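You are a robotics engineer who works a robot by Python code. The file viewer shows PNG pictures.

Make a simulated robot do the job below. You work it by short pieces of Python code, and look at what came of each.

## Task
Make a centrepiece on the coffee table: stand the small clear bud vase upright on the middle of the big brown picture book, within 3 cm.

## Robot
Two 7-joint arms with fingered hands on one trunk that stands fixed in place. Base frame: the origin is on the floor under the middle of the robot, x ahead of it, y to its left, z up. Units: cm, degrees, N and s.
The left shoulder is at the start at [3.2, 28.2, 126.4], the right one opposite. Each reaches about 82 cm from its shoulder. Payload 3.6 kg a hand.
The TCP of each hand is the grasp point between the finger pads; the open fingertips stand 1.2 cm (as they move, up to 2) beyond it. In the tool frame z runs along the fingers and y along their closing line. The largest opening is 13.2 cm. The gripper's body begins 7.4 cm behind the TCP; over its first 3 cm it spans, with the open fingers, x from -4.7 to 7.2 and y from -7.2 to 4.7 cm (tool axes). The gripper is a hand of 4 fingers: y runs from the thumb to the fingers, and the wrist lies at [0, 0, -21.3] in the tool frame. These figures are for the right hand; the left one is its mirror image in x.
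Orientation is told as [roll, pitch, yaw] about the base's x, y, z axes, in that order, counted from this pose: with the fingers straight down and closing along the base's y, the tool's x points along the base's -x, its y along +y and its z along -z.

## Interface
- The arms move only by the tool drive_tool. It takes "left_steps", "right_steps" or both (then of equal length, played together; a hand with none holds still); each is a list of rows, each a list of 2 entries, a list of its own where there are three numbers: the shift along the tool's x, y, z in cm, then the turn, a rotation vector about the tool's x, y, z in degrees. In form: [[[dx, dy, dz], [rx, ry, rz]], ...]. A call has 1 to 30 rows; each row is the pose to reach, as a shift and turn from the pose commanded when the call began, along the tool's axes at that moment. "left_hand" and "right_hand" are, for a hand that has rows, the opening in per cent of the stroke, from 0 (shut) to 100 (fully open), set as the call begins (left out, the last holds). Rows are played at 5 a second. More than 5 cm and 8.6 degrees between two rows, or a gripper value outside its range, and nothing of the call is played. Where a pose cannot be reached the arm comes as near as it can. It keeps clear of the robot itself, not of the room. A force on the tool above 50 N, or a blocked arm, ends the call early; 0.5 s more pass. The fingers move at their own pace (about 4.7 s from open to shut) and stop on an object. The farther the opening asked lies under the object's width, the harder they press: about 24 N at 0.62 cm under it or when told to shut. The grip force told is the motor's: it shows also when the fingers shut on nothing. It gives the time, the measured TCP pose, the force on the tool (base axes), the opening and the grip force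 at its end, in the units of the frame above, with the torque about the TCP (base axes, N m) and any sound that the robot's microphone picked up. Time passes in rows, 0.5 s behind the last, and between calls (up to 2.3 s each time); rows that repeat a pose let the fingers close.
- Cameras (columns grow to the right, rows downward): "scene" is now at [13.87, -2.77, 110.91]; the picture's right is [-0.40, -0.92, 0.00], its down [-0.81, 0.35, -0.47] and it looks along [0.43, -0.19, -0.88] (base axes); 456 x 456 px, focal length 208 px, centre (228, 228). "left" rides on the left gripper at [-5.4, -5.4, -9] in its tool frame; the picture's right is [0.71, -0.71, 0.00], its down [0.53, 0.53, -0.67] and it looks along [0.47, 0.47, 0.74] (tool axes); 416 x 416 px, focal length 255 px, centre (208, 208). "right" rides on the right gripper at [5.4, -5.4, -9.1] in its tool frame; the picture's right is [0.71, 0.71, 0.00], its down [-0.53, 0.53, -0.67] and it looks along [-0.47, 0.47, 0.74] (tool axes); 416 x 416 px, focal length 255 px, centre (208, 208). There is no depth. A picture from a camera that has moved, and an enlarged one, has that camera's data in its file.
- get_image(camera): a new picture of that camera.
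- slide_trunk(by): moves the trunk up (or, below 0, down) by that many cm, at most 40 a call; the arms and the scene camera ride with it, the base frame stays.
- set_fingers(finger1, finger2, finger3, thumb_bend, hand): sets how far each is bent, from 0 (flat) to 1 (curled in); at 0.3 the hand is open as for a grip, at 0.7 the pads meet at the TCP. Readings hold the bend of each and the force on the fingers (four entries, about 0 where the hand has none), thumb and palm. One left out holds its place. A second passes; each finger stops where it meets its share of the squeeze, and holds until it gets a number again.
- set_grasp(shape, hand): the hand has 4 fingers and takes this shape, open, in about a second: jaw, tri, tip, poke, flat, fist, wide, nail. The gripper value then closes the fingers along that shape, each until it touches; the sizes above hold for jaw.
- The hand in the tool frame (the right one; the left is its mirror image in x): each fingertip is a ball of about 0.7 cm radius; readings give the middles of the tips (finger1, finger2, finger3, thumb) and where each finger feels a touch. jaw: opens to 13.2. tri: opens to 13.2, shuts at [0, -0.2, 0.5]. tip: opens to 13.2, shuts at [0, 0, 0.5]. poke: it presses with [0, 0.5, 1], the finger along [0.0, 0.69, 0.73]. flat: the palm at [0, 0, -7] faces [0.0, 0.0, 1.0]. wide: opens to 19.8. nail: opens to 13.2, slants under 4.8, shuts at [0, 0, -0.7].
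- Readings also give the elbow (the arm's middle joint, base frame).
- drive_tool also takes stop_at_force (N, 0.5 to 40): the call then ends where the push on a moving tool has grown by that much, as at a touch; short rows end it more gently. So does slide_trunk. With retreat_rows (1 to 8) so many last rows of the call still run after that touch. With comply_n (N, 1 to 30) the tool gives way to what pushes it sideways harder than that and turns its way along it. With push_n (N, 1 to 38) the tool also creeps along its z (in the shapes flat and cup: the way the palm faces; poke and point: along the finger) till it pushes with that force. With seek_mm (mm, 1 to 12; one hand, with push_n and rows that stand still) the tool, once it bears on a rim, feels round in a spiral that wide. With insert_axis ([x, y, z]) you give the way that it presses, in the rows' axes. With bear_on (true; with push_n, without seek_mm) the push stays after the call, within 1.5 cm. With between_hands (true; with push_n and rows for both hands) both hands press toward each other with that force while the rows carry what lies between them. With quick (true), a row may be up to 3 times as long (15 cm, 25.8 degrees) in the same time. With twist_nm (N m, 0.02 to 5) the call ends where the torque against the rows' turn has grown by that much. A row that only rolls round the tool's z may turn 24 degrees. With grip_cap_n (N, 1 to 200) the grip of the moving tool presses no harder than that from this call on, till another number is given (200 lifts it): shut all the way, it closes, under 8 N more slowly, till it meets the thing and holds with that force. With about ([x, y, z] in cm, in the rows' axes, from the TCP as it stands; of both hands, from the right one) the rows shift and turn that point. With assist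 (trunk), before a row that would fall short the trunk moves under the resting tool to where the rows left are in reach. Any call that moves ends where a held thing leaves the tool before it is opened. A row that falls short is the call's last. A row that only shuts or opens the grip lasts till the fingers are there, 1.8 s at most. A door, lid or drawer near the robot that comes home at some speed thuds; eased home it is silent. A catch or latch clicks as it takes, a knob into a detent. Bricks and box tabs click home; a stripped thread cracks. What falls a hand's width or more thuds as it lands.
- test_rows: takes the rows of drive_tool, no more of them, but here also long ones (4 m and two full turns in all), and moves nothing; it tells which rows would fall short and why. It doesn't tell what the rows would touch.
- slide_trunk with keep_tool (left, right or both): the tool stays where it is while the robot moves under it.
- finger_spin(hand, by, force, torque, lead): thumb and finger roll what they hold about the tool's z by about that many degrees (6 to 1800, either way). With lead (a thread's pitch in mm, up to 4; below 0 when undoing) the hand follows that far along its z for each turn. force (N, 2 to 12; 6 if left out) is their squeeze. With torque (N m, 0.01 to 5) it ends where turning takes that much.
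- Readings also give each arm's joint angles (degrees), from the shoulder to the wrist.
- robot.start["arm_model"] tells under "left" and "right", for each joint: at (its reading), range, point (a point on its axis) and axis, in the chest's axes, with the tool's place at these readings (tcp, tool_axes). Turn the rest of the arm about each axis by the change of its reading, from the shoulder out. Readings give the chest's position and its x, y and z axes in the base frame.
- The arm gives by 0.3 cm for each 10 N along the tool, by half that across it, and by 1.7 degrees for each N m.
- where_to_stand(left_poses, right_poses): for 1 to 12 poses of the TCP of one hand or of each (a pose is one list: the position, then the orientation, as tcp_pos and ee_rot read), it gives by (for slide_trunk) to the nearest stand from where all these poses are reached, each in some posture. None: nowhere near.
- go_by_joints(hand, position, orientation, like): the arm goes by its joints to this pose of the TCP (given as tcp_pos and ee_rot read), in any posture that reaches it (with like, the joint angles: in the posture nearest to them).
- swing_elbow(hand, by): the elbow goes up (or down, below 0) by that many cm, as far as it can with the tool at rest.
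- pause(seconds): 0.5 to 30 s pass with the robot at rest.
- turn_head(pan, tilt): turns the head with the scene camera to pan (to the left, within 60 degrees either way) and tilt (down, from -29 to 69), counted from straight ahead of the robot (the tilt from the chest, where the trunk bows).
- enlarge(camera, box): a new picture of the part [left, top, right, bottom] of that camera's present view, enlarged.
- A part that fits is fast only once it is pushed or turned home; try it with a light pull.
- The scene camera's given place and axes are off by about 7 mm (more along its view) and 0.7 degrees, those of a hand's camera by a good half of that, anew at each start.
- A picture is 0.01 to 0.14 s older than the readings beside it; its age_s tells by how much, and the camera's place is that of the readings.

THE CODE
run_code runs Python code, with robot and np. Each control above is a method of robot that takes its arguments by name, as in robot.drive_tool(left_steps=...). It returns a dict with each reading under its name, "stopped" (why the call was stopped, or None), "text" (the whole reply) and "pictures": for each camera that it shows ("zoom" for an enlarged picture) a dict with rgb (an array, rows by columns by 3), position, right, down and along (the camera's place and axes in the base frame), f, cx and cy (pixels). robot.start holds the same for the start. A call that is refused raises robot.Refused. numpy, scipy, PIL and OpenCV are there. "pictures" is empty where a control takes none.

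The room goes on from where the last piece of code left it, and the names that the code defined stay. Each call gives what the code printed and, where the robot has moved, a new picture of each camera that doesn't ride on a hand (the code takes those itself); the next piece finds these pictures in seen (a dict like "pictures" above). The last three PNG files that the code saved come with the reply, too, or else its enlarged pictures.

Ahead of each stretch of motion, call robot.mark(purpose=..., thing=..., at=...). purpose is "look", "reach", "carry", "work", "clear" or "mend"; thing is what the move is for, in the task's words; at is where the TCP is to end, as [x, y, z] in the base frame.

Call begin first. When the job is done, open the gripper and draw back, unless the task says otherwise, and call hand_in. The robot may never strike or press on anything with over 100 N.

Request:
begin()

```text
The code runs in /workdir/runs/start0.
time_s: 0.0
left_tcp_pos: [47.51, 41.61, 90.12]
left_ee_rot: [0.0, 0.0, 0.0]
left_contact_force: [-0.5, 0.2, -0.1]
left_wrist_torque: [0.0, -0.01, 0.02]
left_width: 13.19
left_grasp_force: 0.1
left_shape: jaw
left_bend: [0.3, 0.3, 0.3, 0.3]
left_finger forces: [0.0, 0.0, 0.0, 0.1, 0.1, 0.0]
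left_fingertips: [[-7.29, 0.03, 0.46], [-0.03, 7.26, 0.49], [7.35, -0.04, 0.58], [-0.02, -7.36, 0.48]]
left_joint angles: [32.7, 51.0, -27.8, 83.9, 58.8, -94.3, 111.5]
left_elbow: [19.71, 49.91, 110.74]
right_tcp_pos: [29.0, -37.66, 70.42]
right_ee_rot: [-0.1, 0.1, 0.1]
right_contact_force: [0.4, 0.4, 0.8]
right_wrist_torque: [-0.03, 0.01, 0.0]
right_width: 13.19
right_grasp_force: 0.1
right_shape: jaw
right_bend: [0.3, 0.3, 0.3, 0.3]
right_finger forces: [0.0, 0.0, 0.0, 0.0, 0.1, 0.1]
right_fingertips: [[7.22, 0.04, 0.49], [0.01, 7.23, 0.53], [-7.12, -0.01, 0.5], [-0.06, -7.34, 0.48]]
right_joint angles: [12.2, 55.8, -54.4, 96.8, 46.3, -61.4, -47.7]
right_elbow: [9.69, -52.31, 107.72]
trunk travel left (down, up): [-53.6, 13.9]
chest position: [0.24, -0.02, 125.87]
chest axes: [[1.0, -0.0002, -0.006], [0.0002, 1.0, 0.0], [0.006, 0.0, 1.0]]
head pan, tilt: [-23.8, 61.6]
at 0 s; pictures: scene
```

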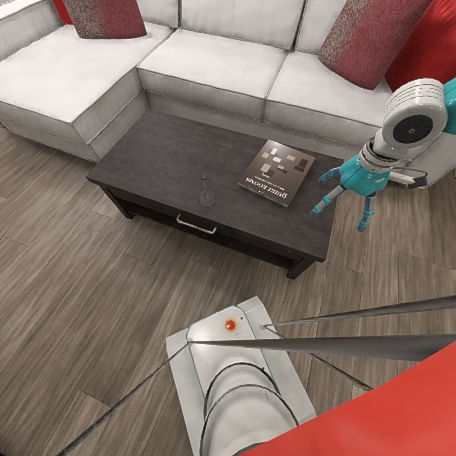

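```python
from PIL import Image
print({k:(v if k not in('pictures',) else None) for k,v in robot.start.items() if k!='text'})
p=robot.start['pictures']['scene']; print({k:v for k,v in p.items() if k!='rgb'})
def save(p,n,s=1):
    im=Image.fromarray(np.array(p['rgb']).astype('uint8'))
    if s!=1: im=im.resize((im.width*s,im.height*s),Image.LANCZOS)
    im.save(n)
z1=robot.enlarge(camera='scene',box=[168,152,244,228])['pictures']['zoom']
z2=robot.enlarge(camera='scene',box=[226,125,326,225])['pictures']['zoom']
z3=robot.enlarge(camera='scene',box=[80,60,360,340])['pictures']['zoom']
save(z1,'a.png',2);save(z2,'b.png',2);save(z3,'c.png',2)
for z in (z1,z2,z3): print(z['rgb'].shape,{k:v for k,v in z.items() if k!='rgb'})
```

```text
{'stopped': None, 'time_s': 0.0, 'left_tcp_pos': [47.51, 41.61, 90.12], 'left_ee_rot': [0.0, 0.0, 0.0], 'left_contact_force': [-0.5, 0.2, -0.1], 'left_wrist_torque': [0.0, -0.01, 0.02], 'left_width': 13.19, 'left_grasp_force': 0.1, 'left_shape': 'jaw', 'left_bend': [0.3, 0.3, 0.3, 0.3], 'left_finger forces': [0.0, 0.0, 0.0, 0.1, 0.1, 0.0], 'left_fingertips': [[-7.29, 0.03, 0.46], [-0.03, 7.26, 0.49], [7.35, -0.04, 0.58], [-0.02, -7.36, 0.48]], 'left_joint angles': [32.7, 51.0, -27.8, 83.9, 58.8, -94.3, 111.5], 'left_elbow': [19.71, 49.91, 110.74], 'right_tcp_pos': [29.0, -37.66, 70.42], 'right_ee_rot': [-0.1, 0.1, 0.1], 'right_contact_force': [0.4, 0.4, 0.8], 'right_wrist_torque': [-0.03, 0.01, 0.0], 'right_width': 13.19, 'right_grasp_force': 0.1, 'right_shape': 'jaw', 'right_bend': [0.3, 0.3, 0.3, 0.3], 'right_finger forces': [0.0, 0.0, 0.0, 0.0, 0.1, 0.1], 'right_fingertips': [[7.22, 0.04, 0.49], [0.01, 7.23, 0.53], [-7.12, -0.01, 0.5], [-0.06, -7.34, 0.48]], 'right_joint angles': [12.2, 55.8, -54.4, 96.8, 46.3, -61.4, -47.7], 'right_elbow':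 [9.69, -52.31, 107.72], 'trunk travel left (down, up)': [-53.6, 13.9], 'chest position': [0.24, -0.02, 125.87], 'chest axes': [[1.0, -0.0002, -0.006], [0.0002, 1.0, 0.0], [0.006, 0.0, 1.0]], 'head pan, tilt': [-23.8, 61.6], 'pictures': None, 'arm_model': {'left': {'at': [32.74, 50.97, -27.81, 83.89, 58.78, -94.27, 111.54], 'range': [[-66.0, 170.0], [-23.0, 147.0], [-147.0, 147.0], [2.0, 144.0], [-164.0, 164.0], [-115.0, 115.0], [-172.0, 172.0]], 'point': [[1.92, 21.46, 0.15], [3.0, 28.17, 0.46], [7.21, 35.07, -4.26], [19.62, 49.88, -14.86], [29.19, 48.78, -15.62], [47.34, 41.61, -14.05], [47.38, 41.61, -19.55]], 'axis': [[0.0002, -0.9553, -0.2955], [0.8408, -0.1598, 0.5172], [-0.4498, -0.7378, 0.5033], [-0.1259, -0.5055, -0.8536], [-0.9271, 0.3662, -0.0802], [-0.3672, -0.9301, -0.0022], [-0.006, 0.0001, 1.0]], 'slides': [False, False, False, False, False, False, False], 'tcp': [47.47, 41.61, -35.34], 'tool_axes': [[-1.0, 0.0, -0.006], [0.0, 1.0, -0.0001], [0.006, -0.0001, -1.0]]}, 'right': {'at': [12.25, 55.8, -54.42, 96.81, 46.28, -61.43, -47.69], 'range': [[-66.0, 170.0], [-23.0, 147.0], [-147.0, 147.0], [2.0, 144.0], [-164.0, 164.0], [-115.0, 115.0], [-172.0, 172.0]], 'point': [[1.92, -21.46, 0.15], [2.34, -28.25, 0.19], [3.9, -35.94, -4.91], [9.5, -52.44, -18.39], [16.22, -49.2, -24.53], [29.0, -37.63, -33.83], [29.03, -37.63, -39.33]], 'axis': [[-0.0002, -0.9553, 0.2955], [-0.9771, -0.0627, -0.2033], [0.1661, -0.8219, -0.5449], [0.7173, -0.2785, 0.6387], [0.6521, 0.591, -0.4748], [0.673, -0.7396, 0.0039], [0.0054, -0.0003, -1.0]], 'slides': [False, False, False, False, False, False, False], 'tcp': [29.11, -37.63, -55.12], 'tool_axes': [[-1.0, 0.0001, -0.0054], [0.0001, 1.0, -0.0003], [0.0054, -0.0003, -1.0]]}}}
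{'position': array([ 13.87,  -2.77, 110.91]), 'right': array([-4.034e-01, -9.150e-01,  3.000e-04]), 'down': array([-0.8056,  0.355 , -0.4743]), 'along': array([ 0.4339, -0.1916, -0.8803]), 'f': 208.5, 'cx': 228.0, 'cy': 228.0, 'age_s': 0.043}
(456, 456, 3) {'position': array([ 13.87,  -2.77, 110.91]), 'right': array([-4.034e-01, -9.150e-01,  3.000e-04]), 'down': array([-0.8056,  0.355 , -0.4743]), 'along': array([ 0.4339, -0.1916, -0.8803]), 'f': 1251.0, 'cx': 360.0, 'cy': 456.0, 'age_s': 0.043}
(456, 456, 3) {'position': array([ 13.87,  -2.77, 110.91]), 'right': array([-4.034e-01, -9.150e-01,  3.000e-04]), 'down': array([-0.8056,  0.355 , -0.4743]), 'along': array([ 0.4339, -0.1916, -0.8803]), 'f': 950.8, 'cx': 9.1, 'cy': 469.7, 'age_s': 0.043}
(456, 456, 3) {'position': array([ 13.87,  -2.77, 110.91]), 'right': array([-4.034e-01, -9.150e-01,  3.000e-04]), 'down': array([-0.8056,  0.355 , -0.4743]), 'along': array([ 0.4339, -0.1916, -0.8803]), 'f': 339.6, 'cx': 241.0, 'cy': 273.6, 'age_s': 0.043}
at 0 s; pictures: a.png, b.png, c.png
```

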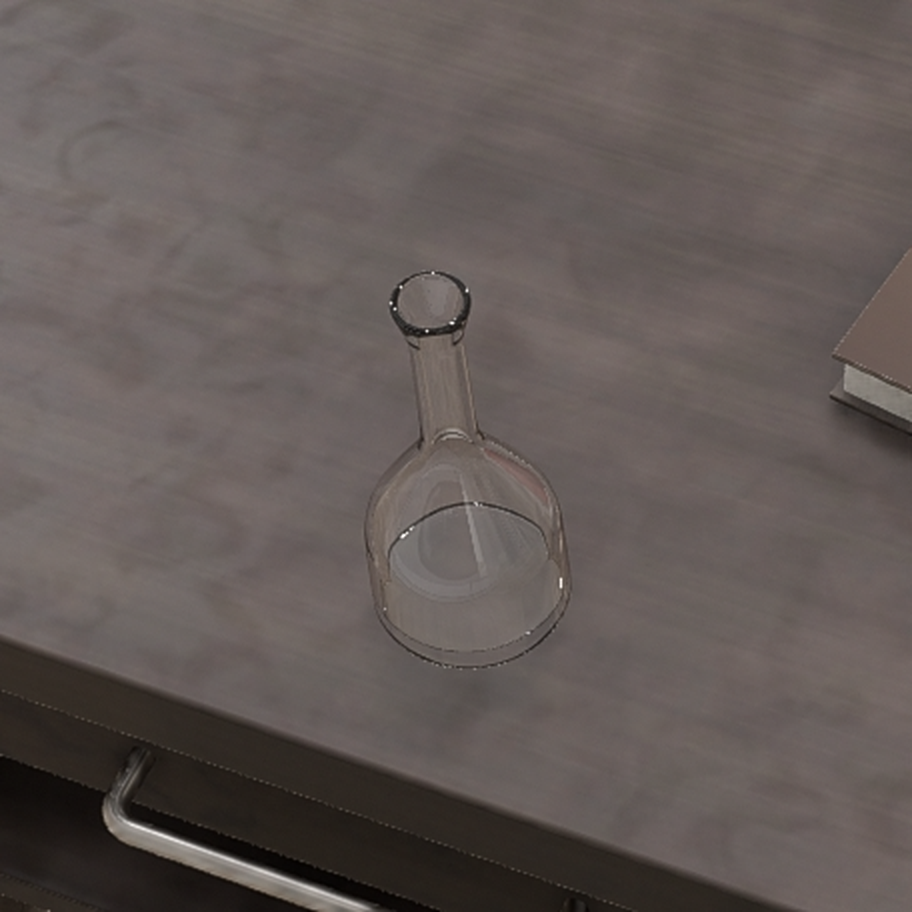

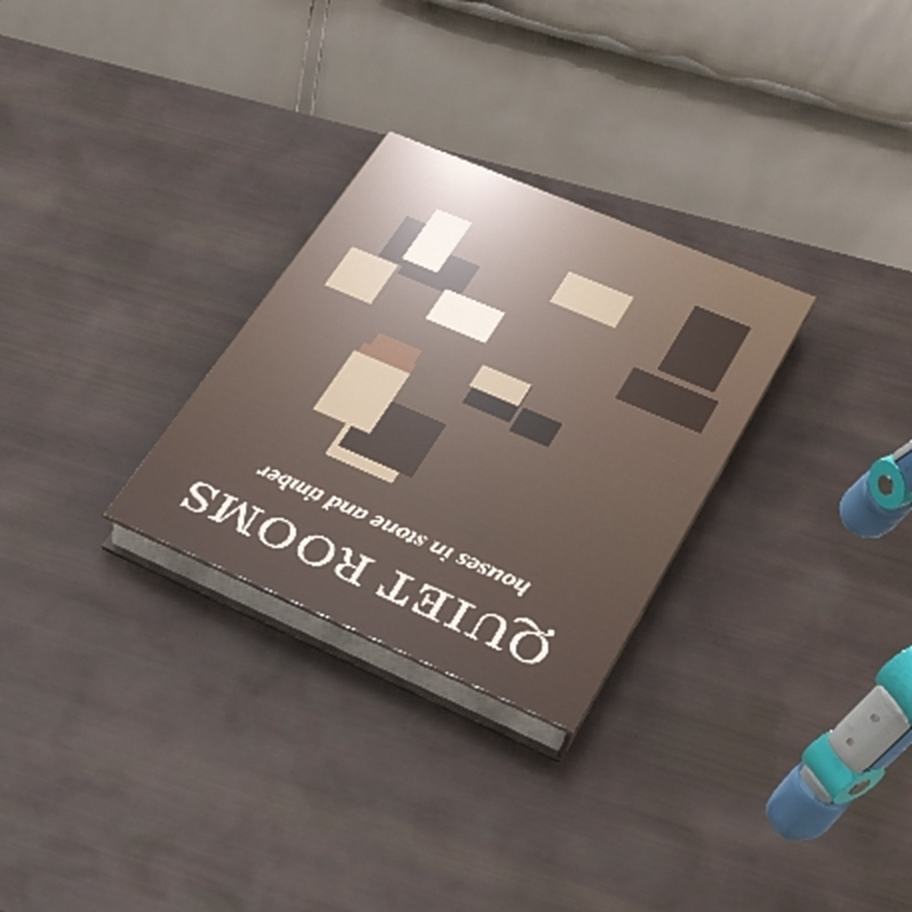

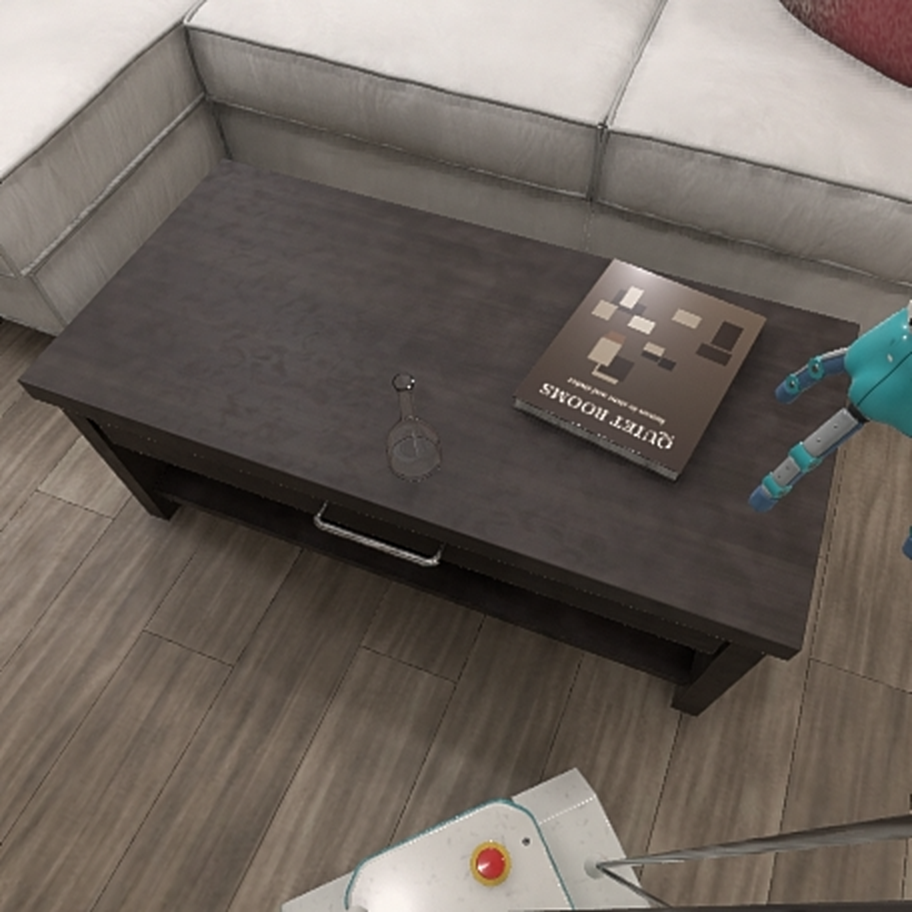

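```python
L0=robot.get_image(camera='left')['pictures']['left']; R0=robot.get_image(camera='right')['pictures']['right']
save(L0,'a.png',2);save(R0,'b.png',2)
for z in (L0,R0): print(z['rgb'].shape,{k:v for k,v in z.items() if k!='rgb'})
```

```text
(416, 416, 3) {'position': array([53.05, 36.26, 99.19]), 'right': array([-0.7079, -0.7063,  0.0013]), 'down': array([-0.5238,  0.5262,  0.6699]), 'along': array([-0.4738,  0.4735, -0.7424]), 'f': 254.7, 'cx': 208.0, 'cy': 208.0, 'age_s': 0.043}
(416, 416, 3) {'position': array([ 23.66, -43.04,  79.51]), 'right': array([-7.069e-01,  7.073e-01,  5.000e-04]), 'down': array([0.5264, 0.5258, 0.6682]), 'along': array([ 0.4724,  0.4726, -0.744 ]), 'f': 254.7, 'cx': 208.0, 'cy': 208.0, 'age_s': 0.015}
at 0 s; pictures: a.png, b.png
```

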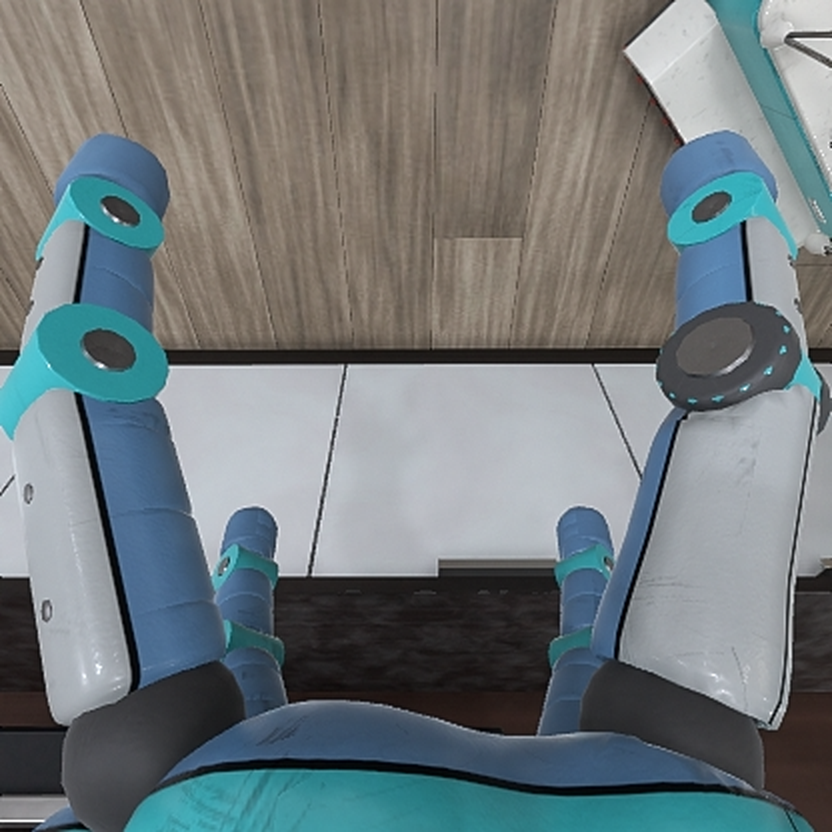

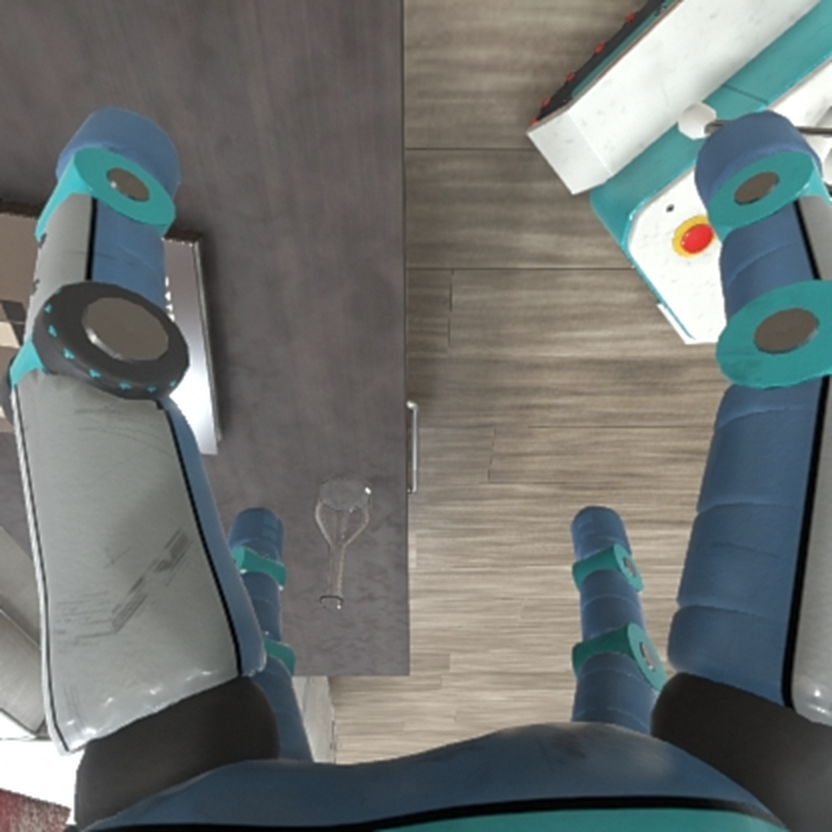

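```python
r1=robot.enlarge(camera='right',box=[132,232,212,312])['pictures']['zoom']
r2=robot.enlarge(camera='right',box=[40,105,170,235])['pictures']['zoom']
save(r1,'a.png',2);save(r2,'b.png',2)
for z in (r1,r2): print(z['rgb'].shape,{k:v for k,v in z.items() if k!='rgb'})
```

```text
(416, 416, 3) {'position': array([ 23.66, -43.04,  79.51]), 'right': array([-7.069e-01,  7.073e-01,  5.000e-04]), 'down': array([0.5264, 0.5258, 0.6682]), 'along': array([ 0.4724,  0.4726, -0.744 ]), 'f': 1324.4, 'cx': 395.2, 'cy': -124.8, 'age_s': 0.015}
(416, 416, 3) {'position': array([ 23.66, -43.04,  79.51]), 'right': array([-7.069e-01,  7.073e-01,  5.000e-04]), 'down': array([0.5264, 0.5258, 0.6682]), 'along': array([ 0.4724,  0.4726, -0.744 ]), 'f': 815.0, 'cx': 537.6, 'cy': 329.6, 'age_s': 0.015}
at 0 s; pictures: a.png, b.png
```

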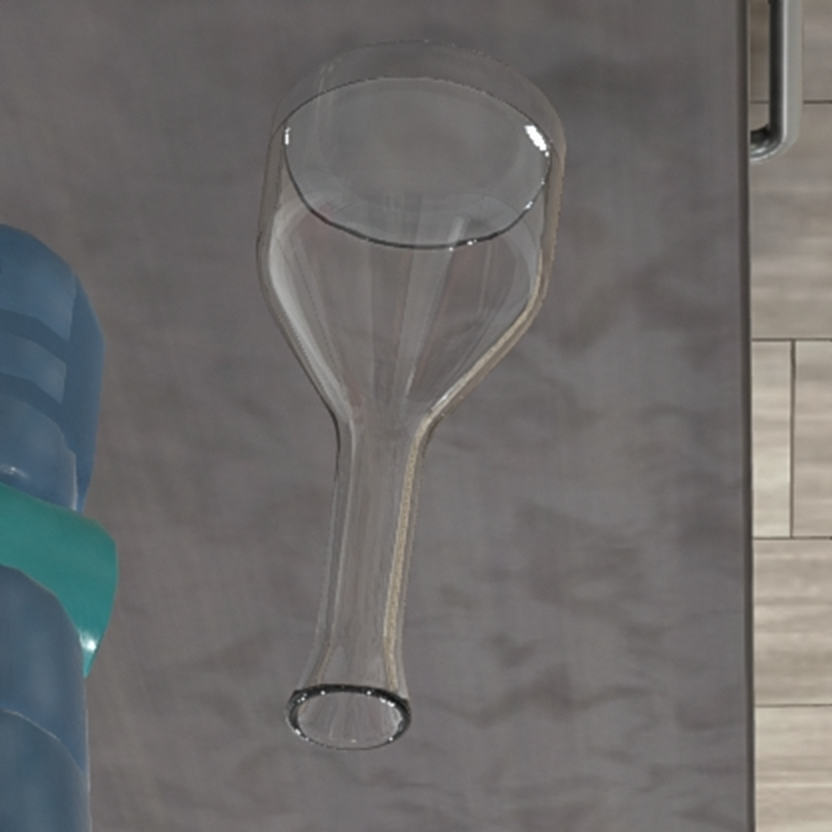

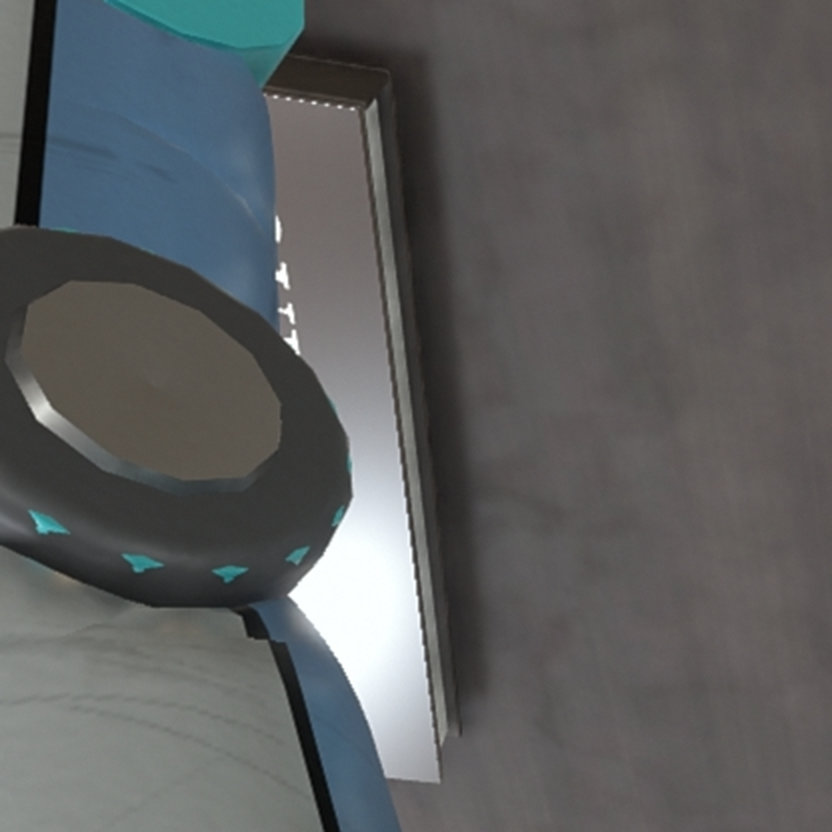

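```python
np.set_printoptions(precision=2,suppress=True)
def ray(p,u,v,s=2):
    u=u/s;v=v/s
    d=np.array(p['along'])+np.array(p['right'])*(u-p['cx'])/p['f']+np.array(p['down'])*(v-p['cy'])/p['f']
    return np.array(p['position']),d/np.linalg.norm(d)
def tri(*rs):
    A=sum(np.eye(3)-np.outer(d,d) for o,d in rs); b=sum((np.eye(3)-np.outer(d,d))@o for o,d in rs)
    x=np.linalg.solve(A,b); return x,[round(float(np.linalg.norm(np.cross(x-o,d))),2) for o,d in rs]
def onz(r,z):
    o,d=r; return o+d*(z-o[2])/d[2]
def proj(p,X,s=1):
    d=np.array(X)-p['position']; w=d@np.array(p['along'])
    return np.stack([p['cx']+p['f']*(d@np.array(p['right']))/w,p['cy']+p['f']*(d@np.array(p['down']))/w],-1)*s
print('mouth',tri(ray(z1,430,303),ray(r1,348,716)))
print('inner floor',tri(ray(z1,471,576),ray(r1,418,162)))
print('book c1 top',tri(ray(z2,104,516),ray(r2,440,782)))
print('book c1 bot',tri(ray(z2,102,548),ray(r2,462,736)))
print('book c2 top',tri(ray(z2,577,733),ray(r2,361,108)))
print('book c2 bot',tri(ray(z2,562,760),ray(r2,389,70)))
print('table corner',tri(ray(z3,19,380),ray(R0,409,675)))
for z in (43,44,45,46):
    c=[onz(ray(z2,*q),z) for q in [(104,516),(577,733),(816,297),(390,131)]]
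    print(z,np.array(c),np.mean(c,0),[np.linalg.norm(c[i]-c[i-1]) for i in range(4)])
```

```text
mouth (array([ 63.64, -15.37,  54.25]), [0.29, 0.29])
inner floor (array([ 63.63, -15.42,  40.69]), [0.25, 0.25])
book c1 top (array([ 66.42, -30.32,  42.13]), [0.24, 0.24])
book c1 bot (array([ 66.29, -30.25,  40.02]), [0.25, 0.25])
book c2 top (array([ 46.73, -43.65,  42.84]), [0.21, 0.21])
book c2 bot (array([ 46.87, -43.68,  40.5 ]), [0.23, 0.23])
table corner (array([98.37, 29.49, 39.47]), [0.24, 0.24])
43 [[ 66.03 -30.11  43.  ]
 [ 46.88 -43.66  43.  ]
 [ 64.51 -68.37  43.  ]
 [ 83.67 -54.95  43.  ]] [ 65.27 -49.27  43.  ] [np.float64(30.459932151732055), np.float64(23.463734298709348), np.float64(30.348537684300563), np.float64(23.394553890381466)]
44 [[ 65.27 -29.71  44.  ]
 [ 46.39 -43.06  44.  ]
 [ 63.76 -67.4   44.  ]
 [ 82.64 -54.18  44.  ]] [ 64.51 -48.59  44.  ] [np.float64(30.011398325318677), np.float64(23.118222086977518), np.float64(29.9016441828383), np.float64(23.050060385884596)]
45 [[ 64.5  -29.31  45.  ]
 [ 45.9  -42.46  45.  ]
 [ 63.01 -66.43  45.  ]
 [ 81.61 -53.41  45.  ]] [ 63.76 -47.9   45.  ] [np.float64(29.56286449890531), np.float64(22.77270987524568), np.float64(29.454750681376073), np.float64(22.705566881387753)]
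46 [[ 63.73 -28.91  46.  ]
 [ 45.42 -41.85  46.  ]
 [ 62.27 -65.47  46.  ]
 [ 80.59 -52.64  46.  ]] [ 63.   -47.22  46.  ] [np.float64(29.114330672491942), np.float64(22.427197663513837), np.float64(29.007857179913834), np.float64(22.361073376890893)]
at 0 s; pictures: none, as the robot has not moved
```

```python
V=np.array([63.64,-15.4])
def prof(p,a,b):
    m=ray(p,(a[0]+b[0])/2,(a[1]+b[1])/2)
    x,_=tri(m,(np.r_[V,0],np.array([0,0,1.])))
    d=np.linalg.norm(x-m[0]); ang=np.arccos(ray(p,*a)[1]@ray(p,*b)[1])
    return round(x[2],2),round(2*d*np.sin(ang/2),2)
for a,b in [((272,125),(566,150)),((257,250),(549,280)),((337,432),(430,440)),((316,625),(404,633)),((286,712),(411,720))]: print(prof(r1,a,b))
for rot in ([0,0,0],[0,0,45],[0,0,-45],[0,-20,0],[0,-45,0],[0,-80,0]):
    try:
        r=robot.where_to_stand(right_poses=[[63.6,-15.4,51]+rot,[63.6,-15.4,60]+rot,[65.7,-49.7,53.4]+rot,[65.7,-49.7,62]+rot])
        print(rot,r['text'])
    except Exception as e: print(rot,e)
```

```text
(np.float64(39.71), np.float64(6.79))
(np.float64(43.36), np.float64(6.47))
(np.float64(47.76), np.float64(1.94))
(np.float64(52.18), np.float64(1.73))
(np.float64(54.01), np.float64(2.39))
[0, 0, 0] by: None
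[0, 0, 45] by: None
[0, 0, -45] by: None
[0, -20, 0] by: -50.0
[0, -45, 0] by: -50.0
[0, -80, 0] by: -50.0
at 0 s; pictures: scene
```

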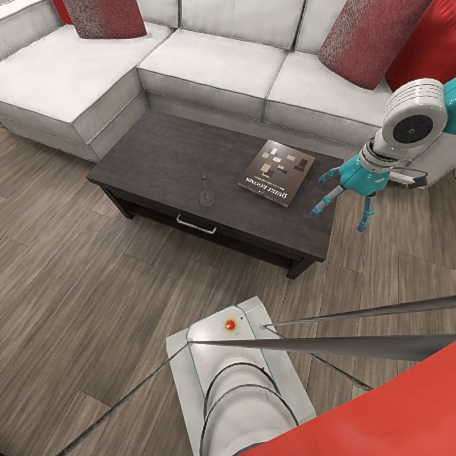

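```python
f1=robot.enlarge(camera='right',box=[80,245,180,345])['pictures']['zoom']
f2=robot.enlarge(camera='scene',box=[300,140,400,240])['pictures']['zoom']
f3=robot.enlarge(camera='right',box=[260,245,360,345])['pictures']['zoom']
save(f1,'a.png',2);save(f2,'b.png',2);save(f3,'c.png',2)
for t in (25,35,45,60,75):
    for P,yaw in (([63.6,-15.4,51],12),([65.7,-49.7,53.4],-19)):
        print(t,P,robot.where_to_stand(right_poses=[P+[0,-t,yaw]])['text'])
```

```text
25 [63.6, -15.4, 51] by: -50.0
25 [65.7, -49.7, 53.4] by: -50.0
35 [63.6, -15.4, 51] by: -40.0
35 [65.7, -49.7, 53.4] by: -50.0
45 [63.6, -15.4, 51] by: -40.0
45 [65.7, -49.7, 53.4] by: -50.0
60 [63.6, -15.4, 51] by: -40.0
60 [65.7, -49.7, 53.4] by: -40.0
75 [63.6, -15.4, 51] by: -40.0
75 [65.7, -49.7, 53.4] by: -50.0
at 0 s; pictures: scene, a.png, b.png, c.png
```

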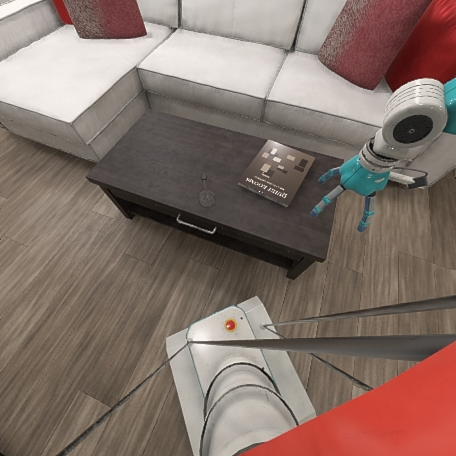

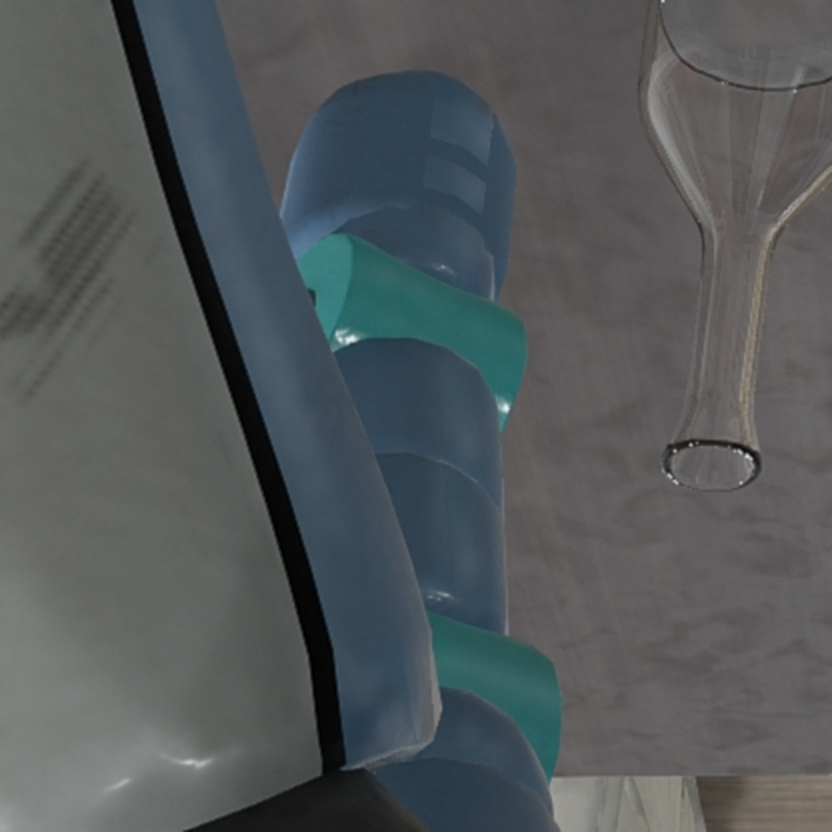

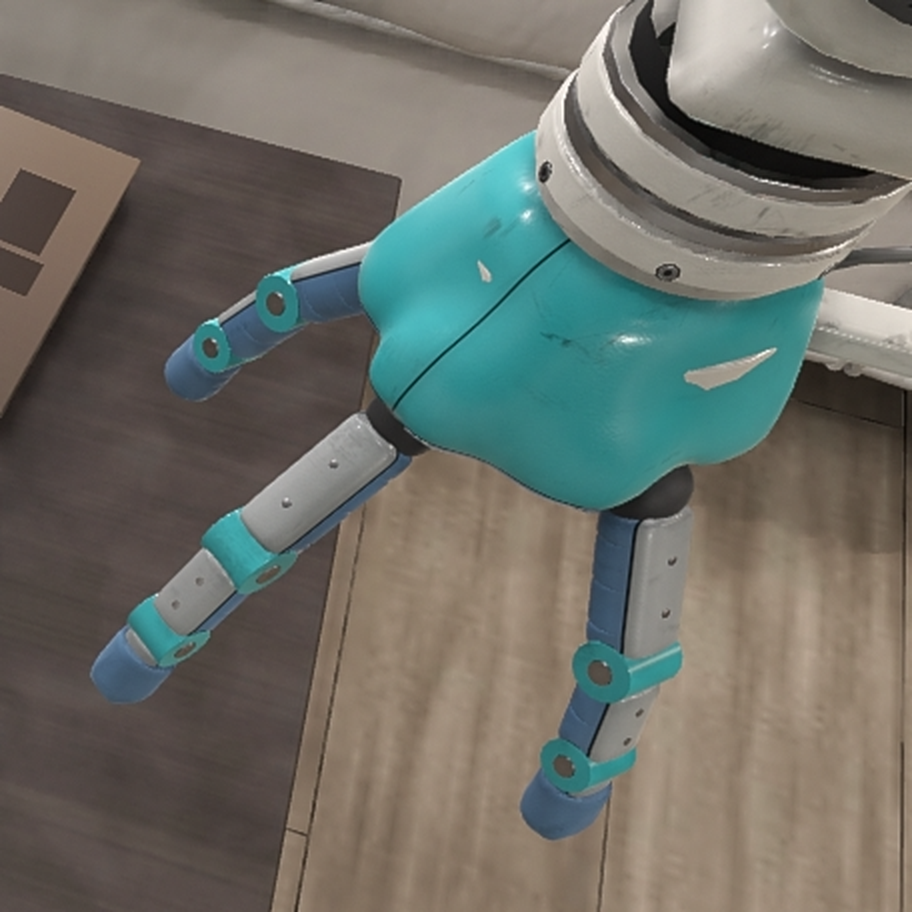

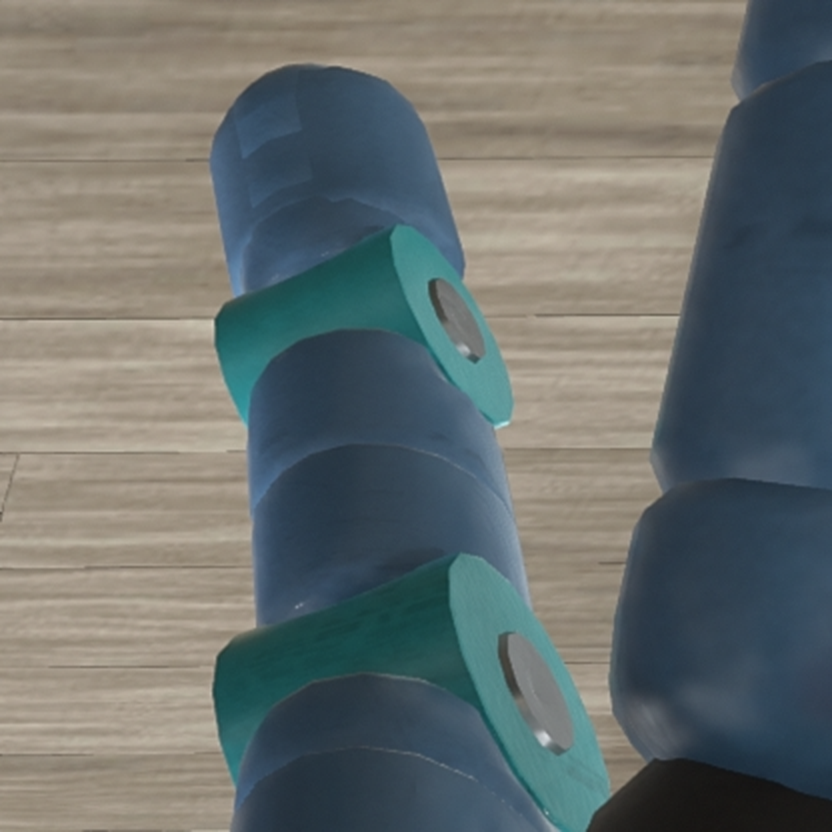

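```python
from scipy.spatial.transform import Rotation as Rot, Slerp
R00=np.diag([-1.,1,-1])
def Rof(rpy): return Rot.from_euler('xyz',rpy,degrees=True).as_matrix()@R00
def rpyof(R): return Rot.from_matrix(R@R00.T).as_euler('xyz',degrees=True)
T0=np.array(robot.start['right_tcp_pos']);Rs=Rof(robot.start['right_ee_rot'])
def onplane(r,ax,val,T=T0,R=Rs):
    o,d=r; o=R.T@(o-T); d=R.T@d; return o+d*(val-o[ax])/d[ax]
# thumb joints in hand camera (side face x=+0.85)
for q in [(125,328),(128,184)]: print('thumb',onplane(ray(R0,*q),0,0.85))
for q in [(786,331),(757,186)]: print('f1',onplane(ray(R0,*q),1,-0.85))
for q in [(655,495),(600,672),(563,766)]: print('f1 scene',onplane(ray(f2,*q),1,0.85 if q[1]>500 else 0))
print('tip',onplane(ray(f2,562,805),1,0))
def Rgrip(az,t):
    return (Rot.from_euler('z',az,degrees=True)*Rot.from_euler('y',-t,degrees=True)*Rot.from_euler('z',-45,degrees=True)).as_matrix()@R00
for t in (22,25,28):
    a=list(map(float,rpyof(Rgrip(15,t))));b=list(map(float,rpyof(Rgrip(-15,t))))
    print(t,np.array(a),np.array(b),robot.where_to_stand(right_poses=[[63.6,-15.4,51.8]+a,[63.6,-15.4,60]+a,[65.7,-49.7,54]+b,[65.7,-49.7,60]+b])['text'])
for i,tp in enumerate(robot.start['right_fingertips']): print(proj(f2,T0+Rs@np.array(tp),2),proj(R0,T0+Rs@np.array(tp),2))
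```

```text
thumb [ 0.85 -5.51 -4.14]
thumb [ 0.85 -6.57 -1.61]
f1 [ 6.   -0.85 -4.77]
f1 [ 6.87 -0.85 -2.41]
f1 scene [ 3.81  0.   -8.64]
f1 scene [ 5.9   0.85 -5.32]
f1 scene [ 6.87  0.85 -2.72]
tip [ 7.3   0.   -0.94]
22 [ 15.94 -15.36 -32.16] [ 15.94 -15.36 -62.16] by: -50.0
25 [ 18.25 -17.39 -32.81] [ 18.25 -17.39 -62.81] by: -50.0
28 [ 20.61 -19.39 -33.56] [ 20.61 -19.39 -63.56] by: -50.0
[525.22 830.72] [714.57 152.72]
[104.57 702.41] [583.94 513.46]
[175.2  408.67] [252.26 513.21]
[561.22 509.82] [111.94 149.76]
at 0 s; pictures: scene
```

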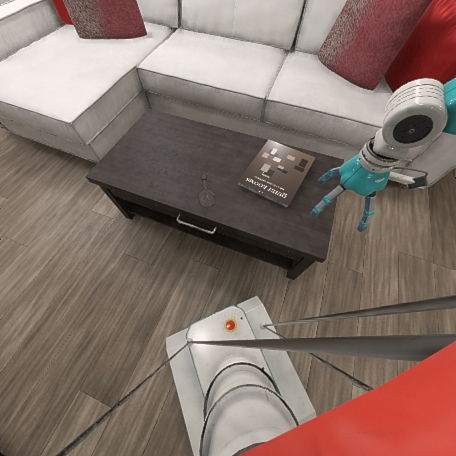

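```python
robot.mark(purpose='reach',thing='small clear bud vase',at=[29.0,-37.7,60.4])
r=robot.slide_trunk(by=-10)
print(r['text'])
S1=robot.enlarge(camera='scene',box=[160,130,236,206])['pictures']['zoom']
S1b=robot.enlarge(camera='scene',box=[226,105,336,215])['pictures']['zoom']
if not r['stopped'] and r['right_tcp_pos'][2]>58:
    r=robot.slide_trunk(by=-40,keep_tool='right')
    print(r['text'])
    robot.mark(purpose='look',thing='small clear bud vase and picture book',at=r['right_tcp_pos'])
    r=robot.turn_head(pan=-26,tilt=25)
    print(r['text'])
```

```text
time_s: 1.8
left_tcp_pos: [47.62, 41.63, 80.21]
left_ee_rot: [0.0, 0.0, 0.0]
left_contact_force: [-0.1, 1.0, -0.3]
left_wrist_torque: [-0.01, -0.01, 0.02]
left_width: 13.19
left_grasp_force: 0.0
left_shape: jaw
left_bend: [0.3, 0.3, 0.3, 0.3]
left_finger forces: [0.0, 0.0, 0.0, 0.0, 0.0, 0.0]
left_fingertips: [[-7.29, 0.03, 0.46], [-0.03, 7.26, 0.49], [7.35, -0.04, 0.58], [-0.02, -7.36, 0.48]]
left_joint angles: [29.1, 42.0, -13.2, 85.0, 46.7, -103.4, 105.3]
left_elbow: [19.31, 47.18, 96.87]
right_tcp_pos: [28.99, -37.7, 60.55]
right_ee_rot: [-0.1, 0.1, 0.1]
right_contact_force: [-0.2, -0.2, 0.5]
right_wrist_torque: [0.03, -0.01, -0.01]
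right_width: 13.19
right_grasp_force: 0.1
right_shape: jaw
right_bend: [0.3, 0.3, 0.3, 0.3]
right_finger forces: [0.0, 0.1, 0.0, 0.0, 0.1, 0.0]
right_fingertips: [[7.22, 0.04, 0.49], [0.01, 7.23, 0.53], [-7.12, -0.01, 0.5], [-0.06, -7.34, 0.48]]
right_joint angles: [14.1, 57.2, -56.4, 97.8, 46.6, -60.3, -45.9]
right_elbow: [10.18, -52.79, 98.06]
trunk travel left (down, up): [-43.6, 23.9]
chest position: [0.61, 0.04, 115.91]
chest axes: [[0.9997, -0.0002, -0.0253], [0.0002, 1.0, 0.0], [0.0253, 0.0, 0.9997]]
head pan, tilt: [-23.8, 61.6]
time_s: 5.7
left_tcp_pos: [47.61, 41.57, 56.61]
left_ee_rot: [0.0, 0.0, 0.0]
left_contact_force: [0.2, 0.5, 0.2]
left_wrist_torque: [0.02, 0.01, -0.02]
left_width: 13.19
left_grasp_force: 0.0
left_shape: jaw
left_bend: [0.3, 0.3, 0.3, 0.3]
left_finger forces: [0.0, 0.0, 0.1, 0.1, 0.1, 0.0]
left_fingertips: [[-7.29, 0.03, 0.46], [-0.03, 7.26, 0.49], [7.35, -0.04, 0.58], [-0.02, -7.36, 0.48]]
left_joint angles: [30.4, 45.1, -7.8, 94.8, 48.1, -105.9, 108.3]
left_elbow: [19.86, 48.09, 71.98]
right_tcp_pos: [28.98, -37.63, 60.42]
right_ee_rot: [-0.1, 0.1, 0.1]
right_contact_force: [0.2, -1.4, -0.8]
right_wrist_torque: [0.05, -0.01, 0.0]
right_width: 13.19
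right_grasp_force: 0.2
right_shape: jaw
right_bend: [0.3, 0.3, 0.3, 0.3]
right_finger forces: [0.0, 0.0, 0.0, 0.0, 0.0, 0.1]
right_fingertips: [[7.22, 0.04, 0.49], [0.01, 7.23, 0.53], [-7.12, -0.01, 0.5], [-0.06, -7.34, 0.48]]
right_joint angles: [20.1, 92.3, -34.7, 139.6, 70.8, -71.6, -32.2]
right_elbow: [12.09, -58.84, 91.99]
right hand out of reach, approached as far as the arm can: row 1
trunk travel left (down, up): [-20.1, 47.5]
chest position: [4.04, -0.05, 92.38]
chest axes: [[0.9821, -0.0001, -0.1885], [0.0001, 1.0, 0.0], [0.1885, 0.0, 0.9821]]
head pan, tilt: [-23.8, 61.7]
time_s: 7.2
left_tcp_pos: [47.59, 41.57, 56.56]
left_ee_rot: [0.0, 0.1, 0.0]
left_contact_force: [0.2, 0.3, -0.1]
left_wrist_torque: [0.04, 0.01, -0.03]
left_width: 13.19
left_grasp_force: 0.1
left_shape: jaw
left_bend: [0.3, 0.3, 0.3, 0.3]
left_finger forces: [0.0, 0.0, 0.0, 0.1, 0.0, 0.0]
left_fingertips: [[-7.29, 0.03, 0.46], [-0.03, 7.26, 0.49], [7.35, -0.04, 0.58], [-0.02, -7.36, 0.48]]
left_joint angles: [30.4, 45.0, -7.8, 94.7, 48.0, -105.8, 108.2]
left_elbow: [19.86, 48.09, 71.98]
right_tcp_pos: [28.98, -37.65, 60.38]
right_ee_rot: [-0.1, 0.1, 0.1]
right_contact_force: [-0.1, 0.2, -0.2]
right_wrist_torque: [-0.03, -0.01, 0.0]
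right_width: 13.19
right_grasp_force: 0.0
right_shape: jaw
right_bend: [0.3, 0.3, 0.3, 0.3]
right_finger forces: [0.0, 0.0, 0.0, 0.1, 0.1, 0.0]
right_fingertips: [[7.22, 0.04, 0.49], [0.01, 7.23, 0.53], [-7.12, -0.01, 0.5], [-0.06, -7.34, 0.48]]
right_joint angles: [20.1, 92.2, -34.8, 139.5, 70.7, -71.6, -32.2]
right_elbow: [12.18, -58.9, 91.88]
trunk travel left (down, up): [-20.1, 47.5]
chest position: [4.03, -0.05, 92.4]
chest axes: [[0.9821, -0.0001, -0.1882], [0.0001, 1.0, 0.0], [0.1882, 0.0, 0.9821]]
head pan, tilt: [-26.0, 25.0]
at 7 s; pictures: scene, 035_zoom.png, 036_zoom.png
```

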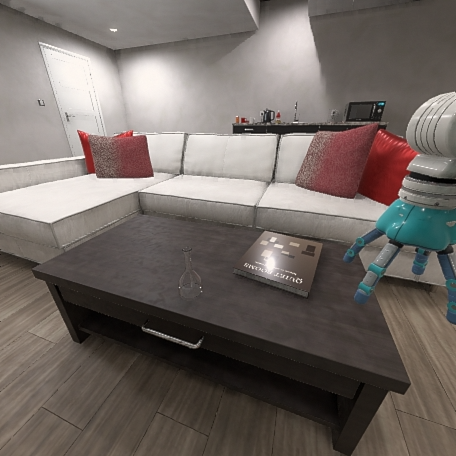

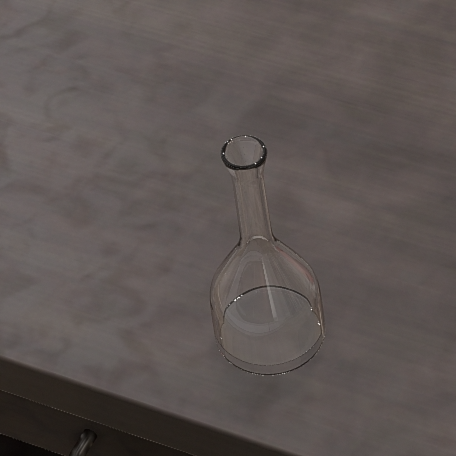

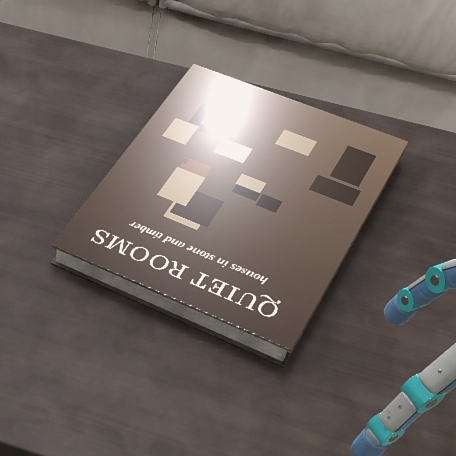

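```python
last=r
for t in (0,5,8,10,13,16,20):
    a=list(map(float,rpyof(Rgrip(15,t))));b=list(map(float,rpyof(Rgrip(-20,t))))
    print(t,[robot.where_to_stand(right_poses=q)['text'] for q in ([[63.6,-15.4,51.8]+a],[[62,-16,75]+a],[[65.7,-49.7,54]+b,[65.7,-49.7,59]+b])])
S2=robot.enlarge(camera='scene',box=[150,235,226,311])['pictures']['zoom']
S2b=robot.enlarge(camera='scene',box=[226,212,330,316])['pictures']['zoom']
R2=robot.get_image(camera='right')['pictures']['right']
save(S2,'a.png',2);save(S2b,'b.png',2);save(R2,'c.png',2)
print(S2['position'],proj(S2,[63.64,-15.37,54.25],2),proj(R2,[63.64,-15.37,54.25],2))
```

```text
0 ['by: -20.0', 'by: -10.0', 'by: None']
5 ['by: -20.0', 'by: -10.0', 'by: -20.0']
8 ['by: -20.0', 'by: -10.0', 'by: -20.0']
10 ['by: -20.0', 'by: -10.0', 'by: -20.0']
13 ['by: -20.0', 'by: -10.0', 'by: -20.0']
16 ['by: -20.0', 'by: -10.0', 'by: -20.0']
20 ['by: -20.0', 'by: -10.0', 'by: -20.0']
[17.04 -4.36 81.84] [447.75 159.16] [313.12 714.81]
at 7 s; pictures: scene, a.png, b.png, c.png
```

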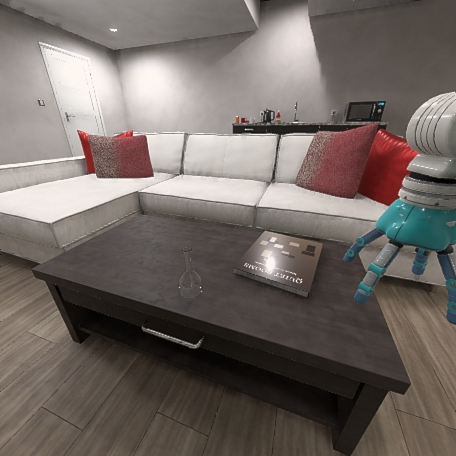

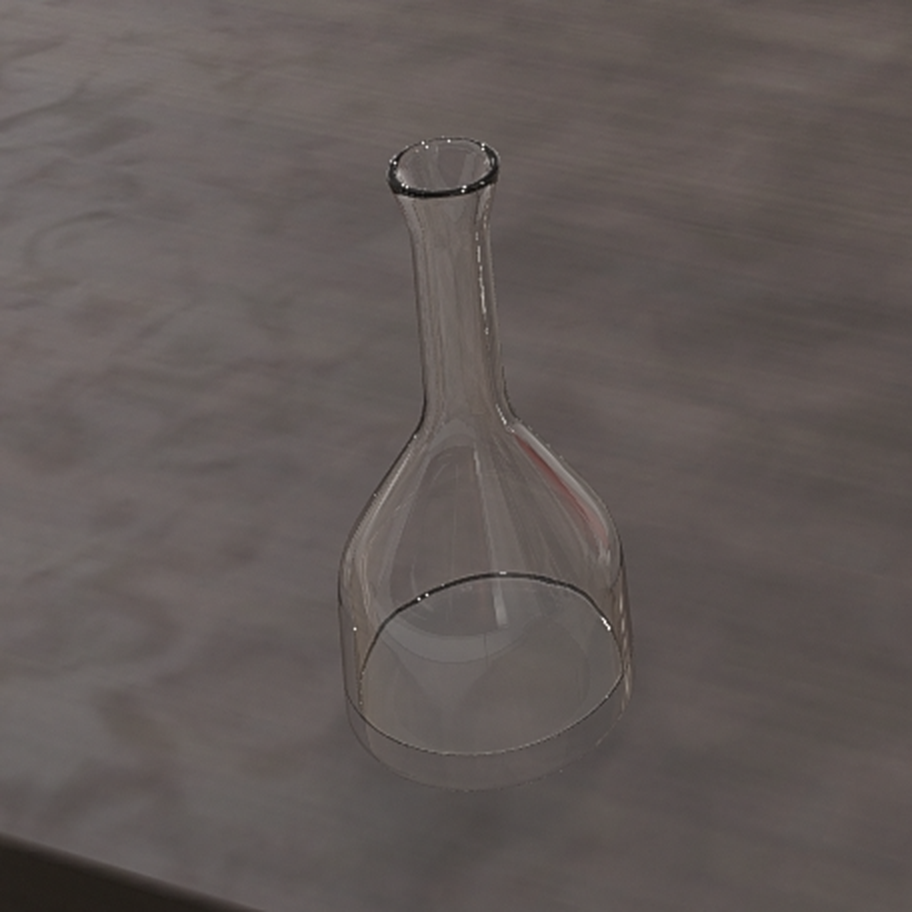

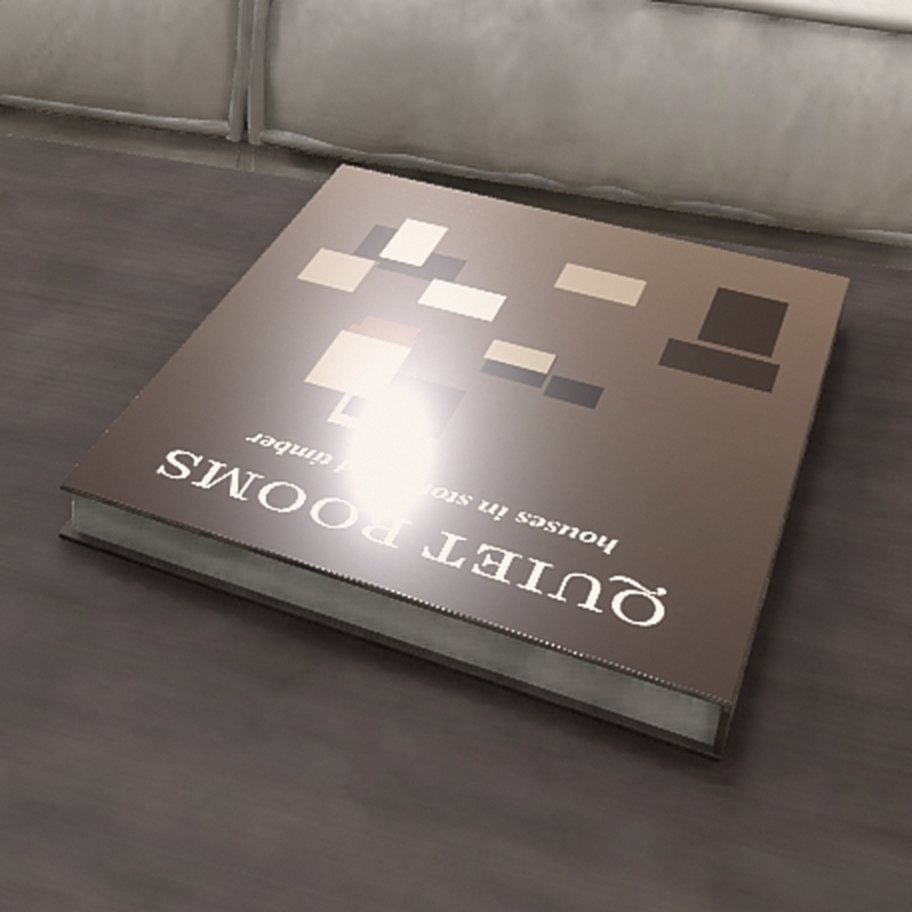

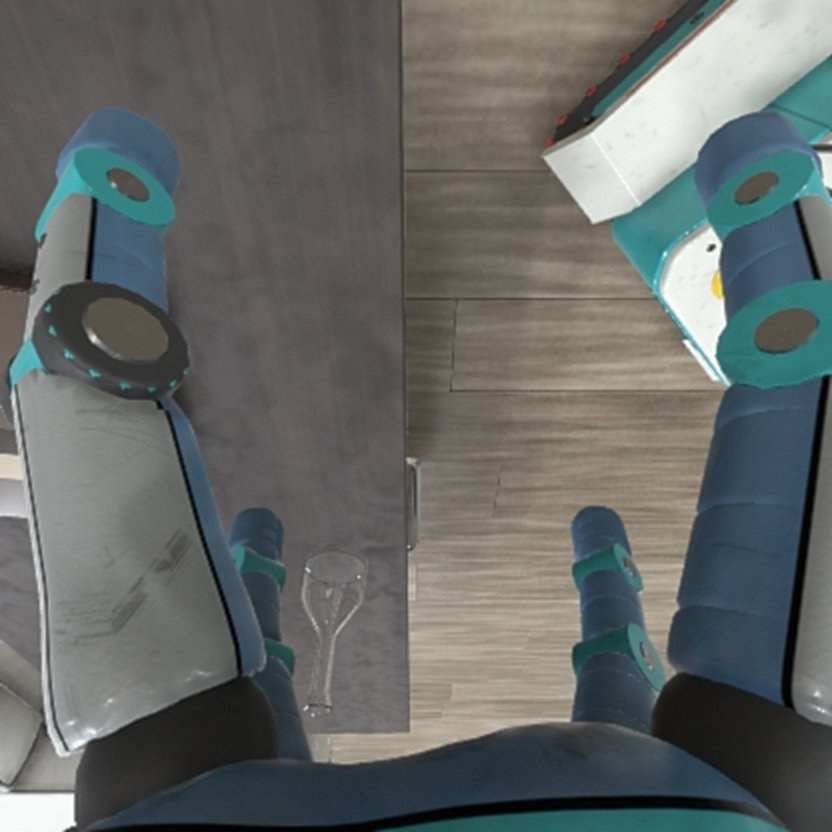

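```python
def pose(r): return np.array(r['right_tcp_pos'],float),Rof(r['right_ee_rot'])
def rows_from(P0,Ra,poses):
    return [[[float(x) for x in Ra.T@(P-P0)],[float(x) for x in Rot.from_matrix(Ra.T@R).as_rotvec(degrees=True)]] for P,R in poses]
def ss(s): return s*s*(3-2*s)
def line(P0,Ra,P1,Rb,n):
    sl=Slerp([0,1],Rot.from_matrix([Ra,Rb]))
    return [(P0+(P1-P0)*ss(i/n),sl(ss(i/n)).as_matrix()) for i in range(1,n+1)]
r2v=robot.enlarge(camera='right',box=[120,270,214,364])['pictures']['zoom']
TILT=11
Rg=Rgrip(15,TILT); G=np.array([63.55,-15.4,51.8]); PRE=G-7*Rg[:,2]
P0,Ra=pose(last)
rows=rows_from(P0,Ra,line(P0,Ra,PRE,Rg,14))
print(PRE,Rg[:,2]); print(robot.test_rows(right_steps=rows)['text'])
save(r2v,'a.png',2)
```

```text
[ 62.26 -15.75  58.67] [ 0.18  0.05 -0.98]
every row is in reach
right fingertips at the last pose, as now bent (base frame): [[56.2, -12.1, 57.5], [65.9, -9.6, 59.4], [68.5, -19.4, 59.4], [58.8, -22.0, 57.4]]
at 7 s; pictures: scene, a.png
```

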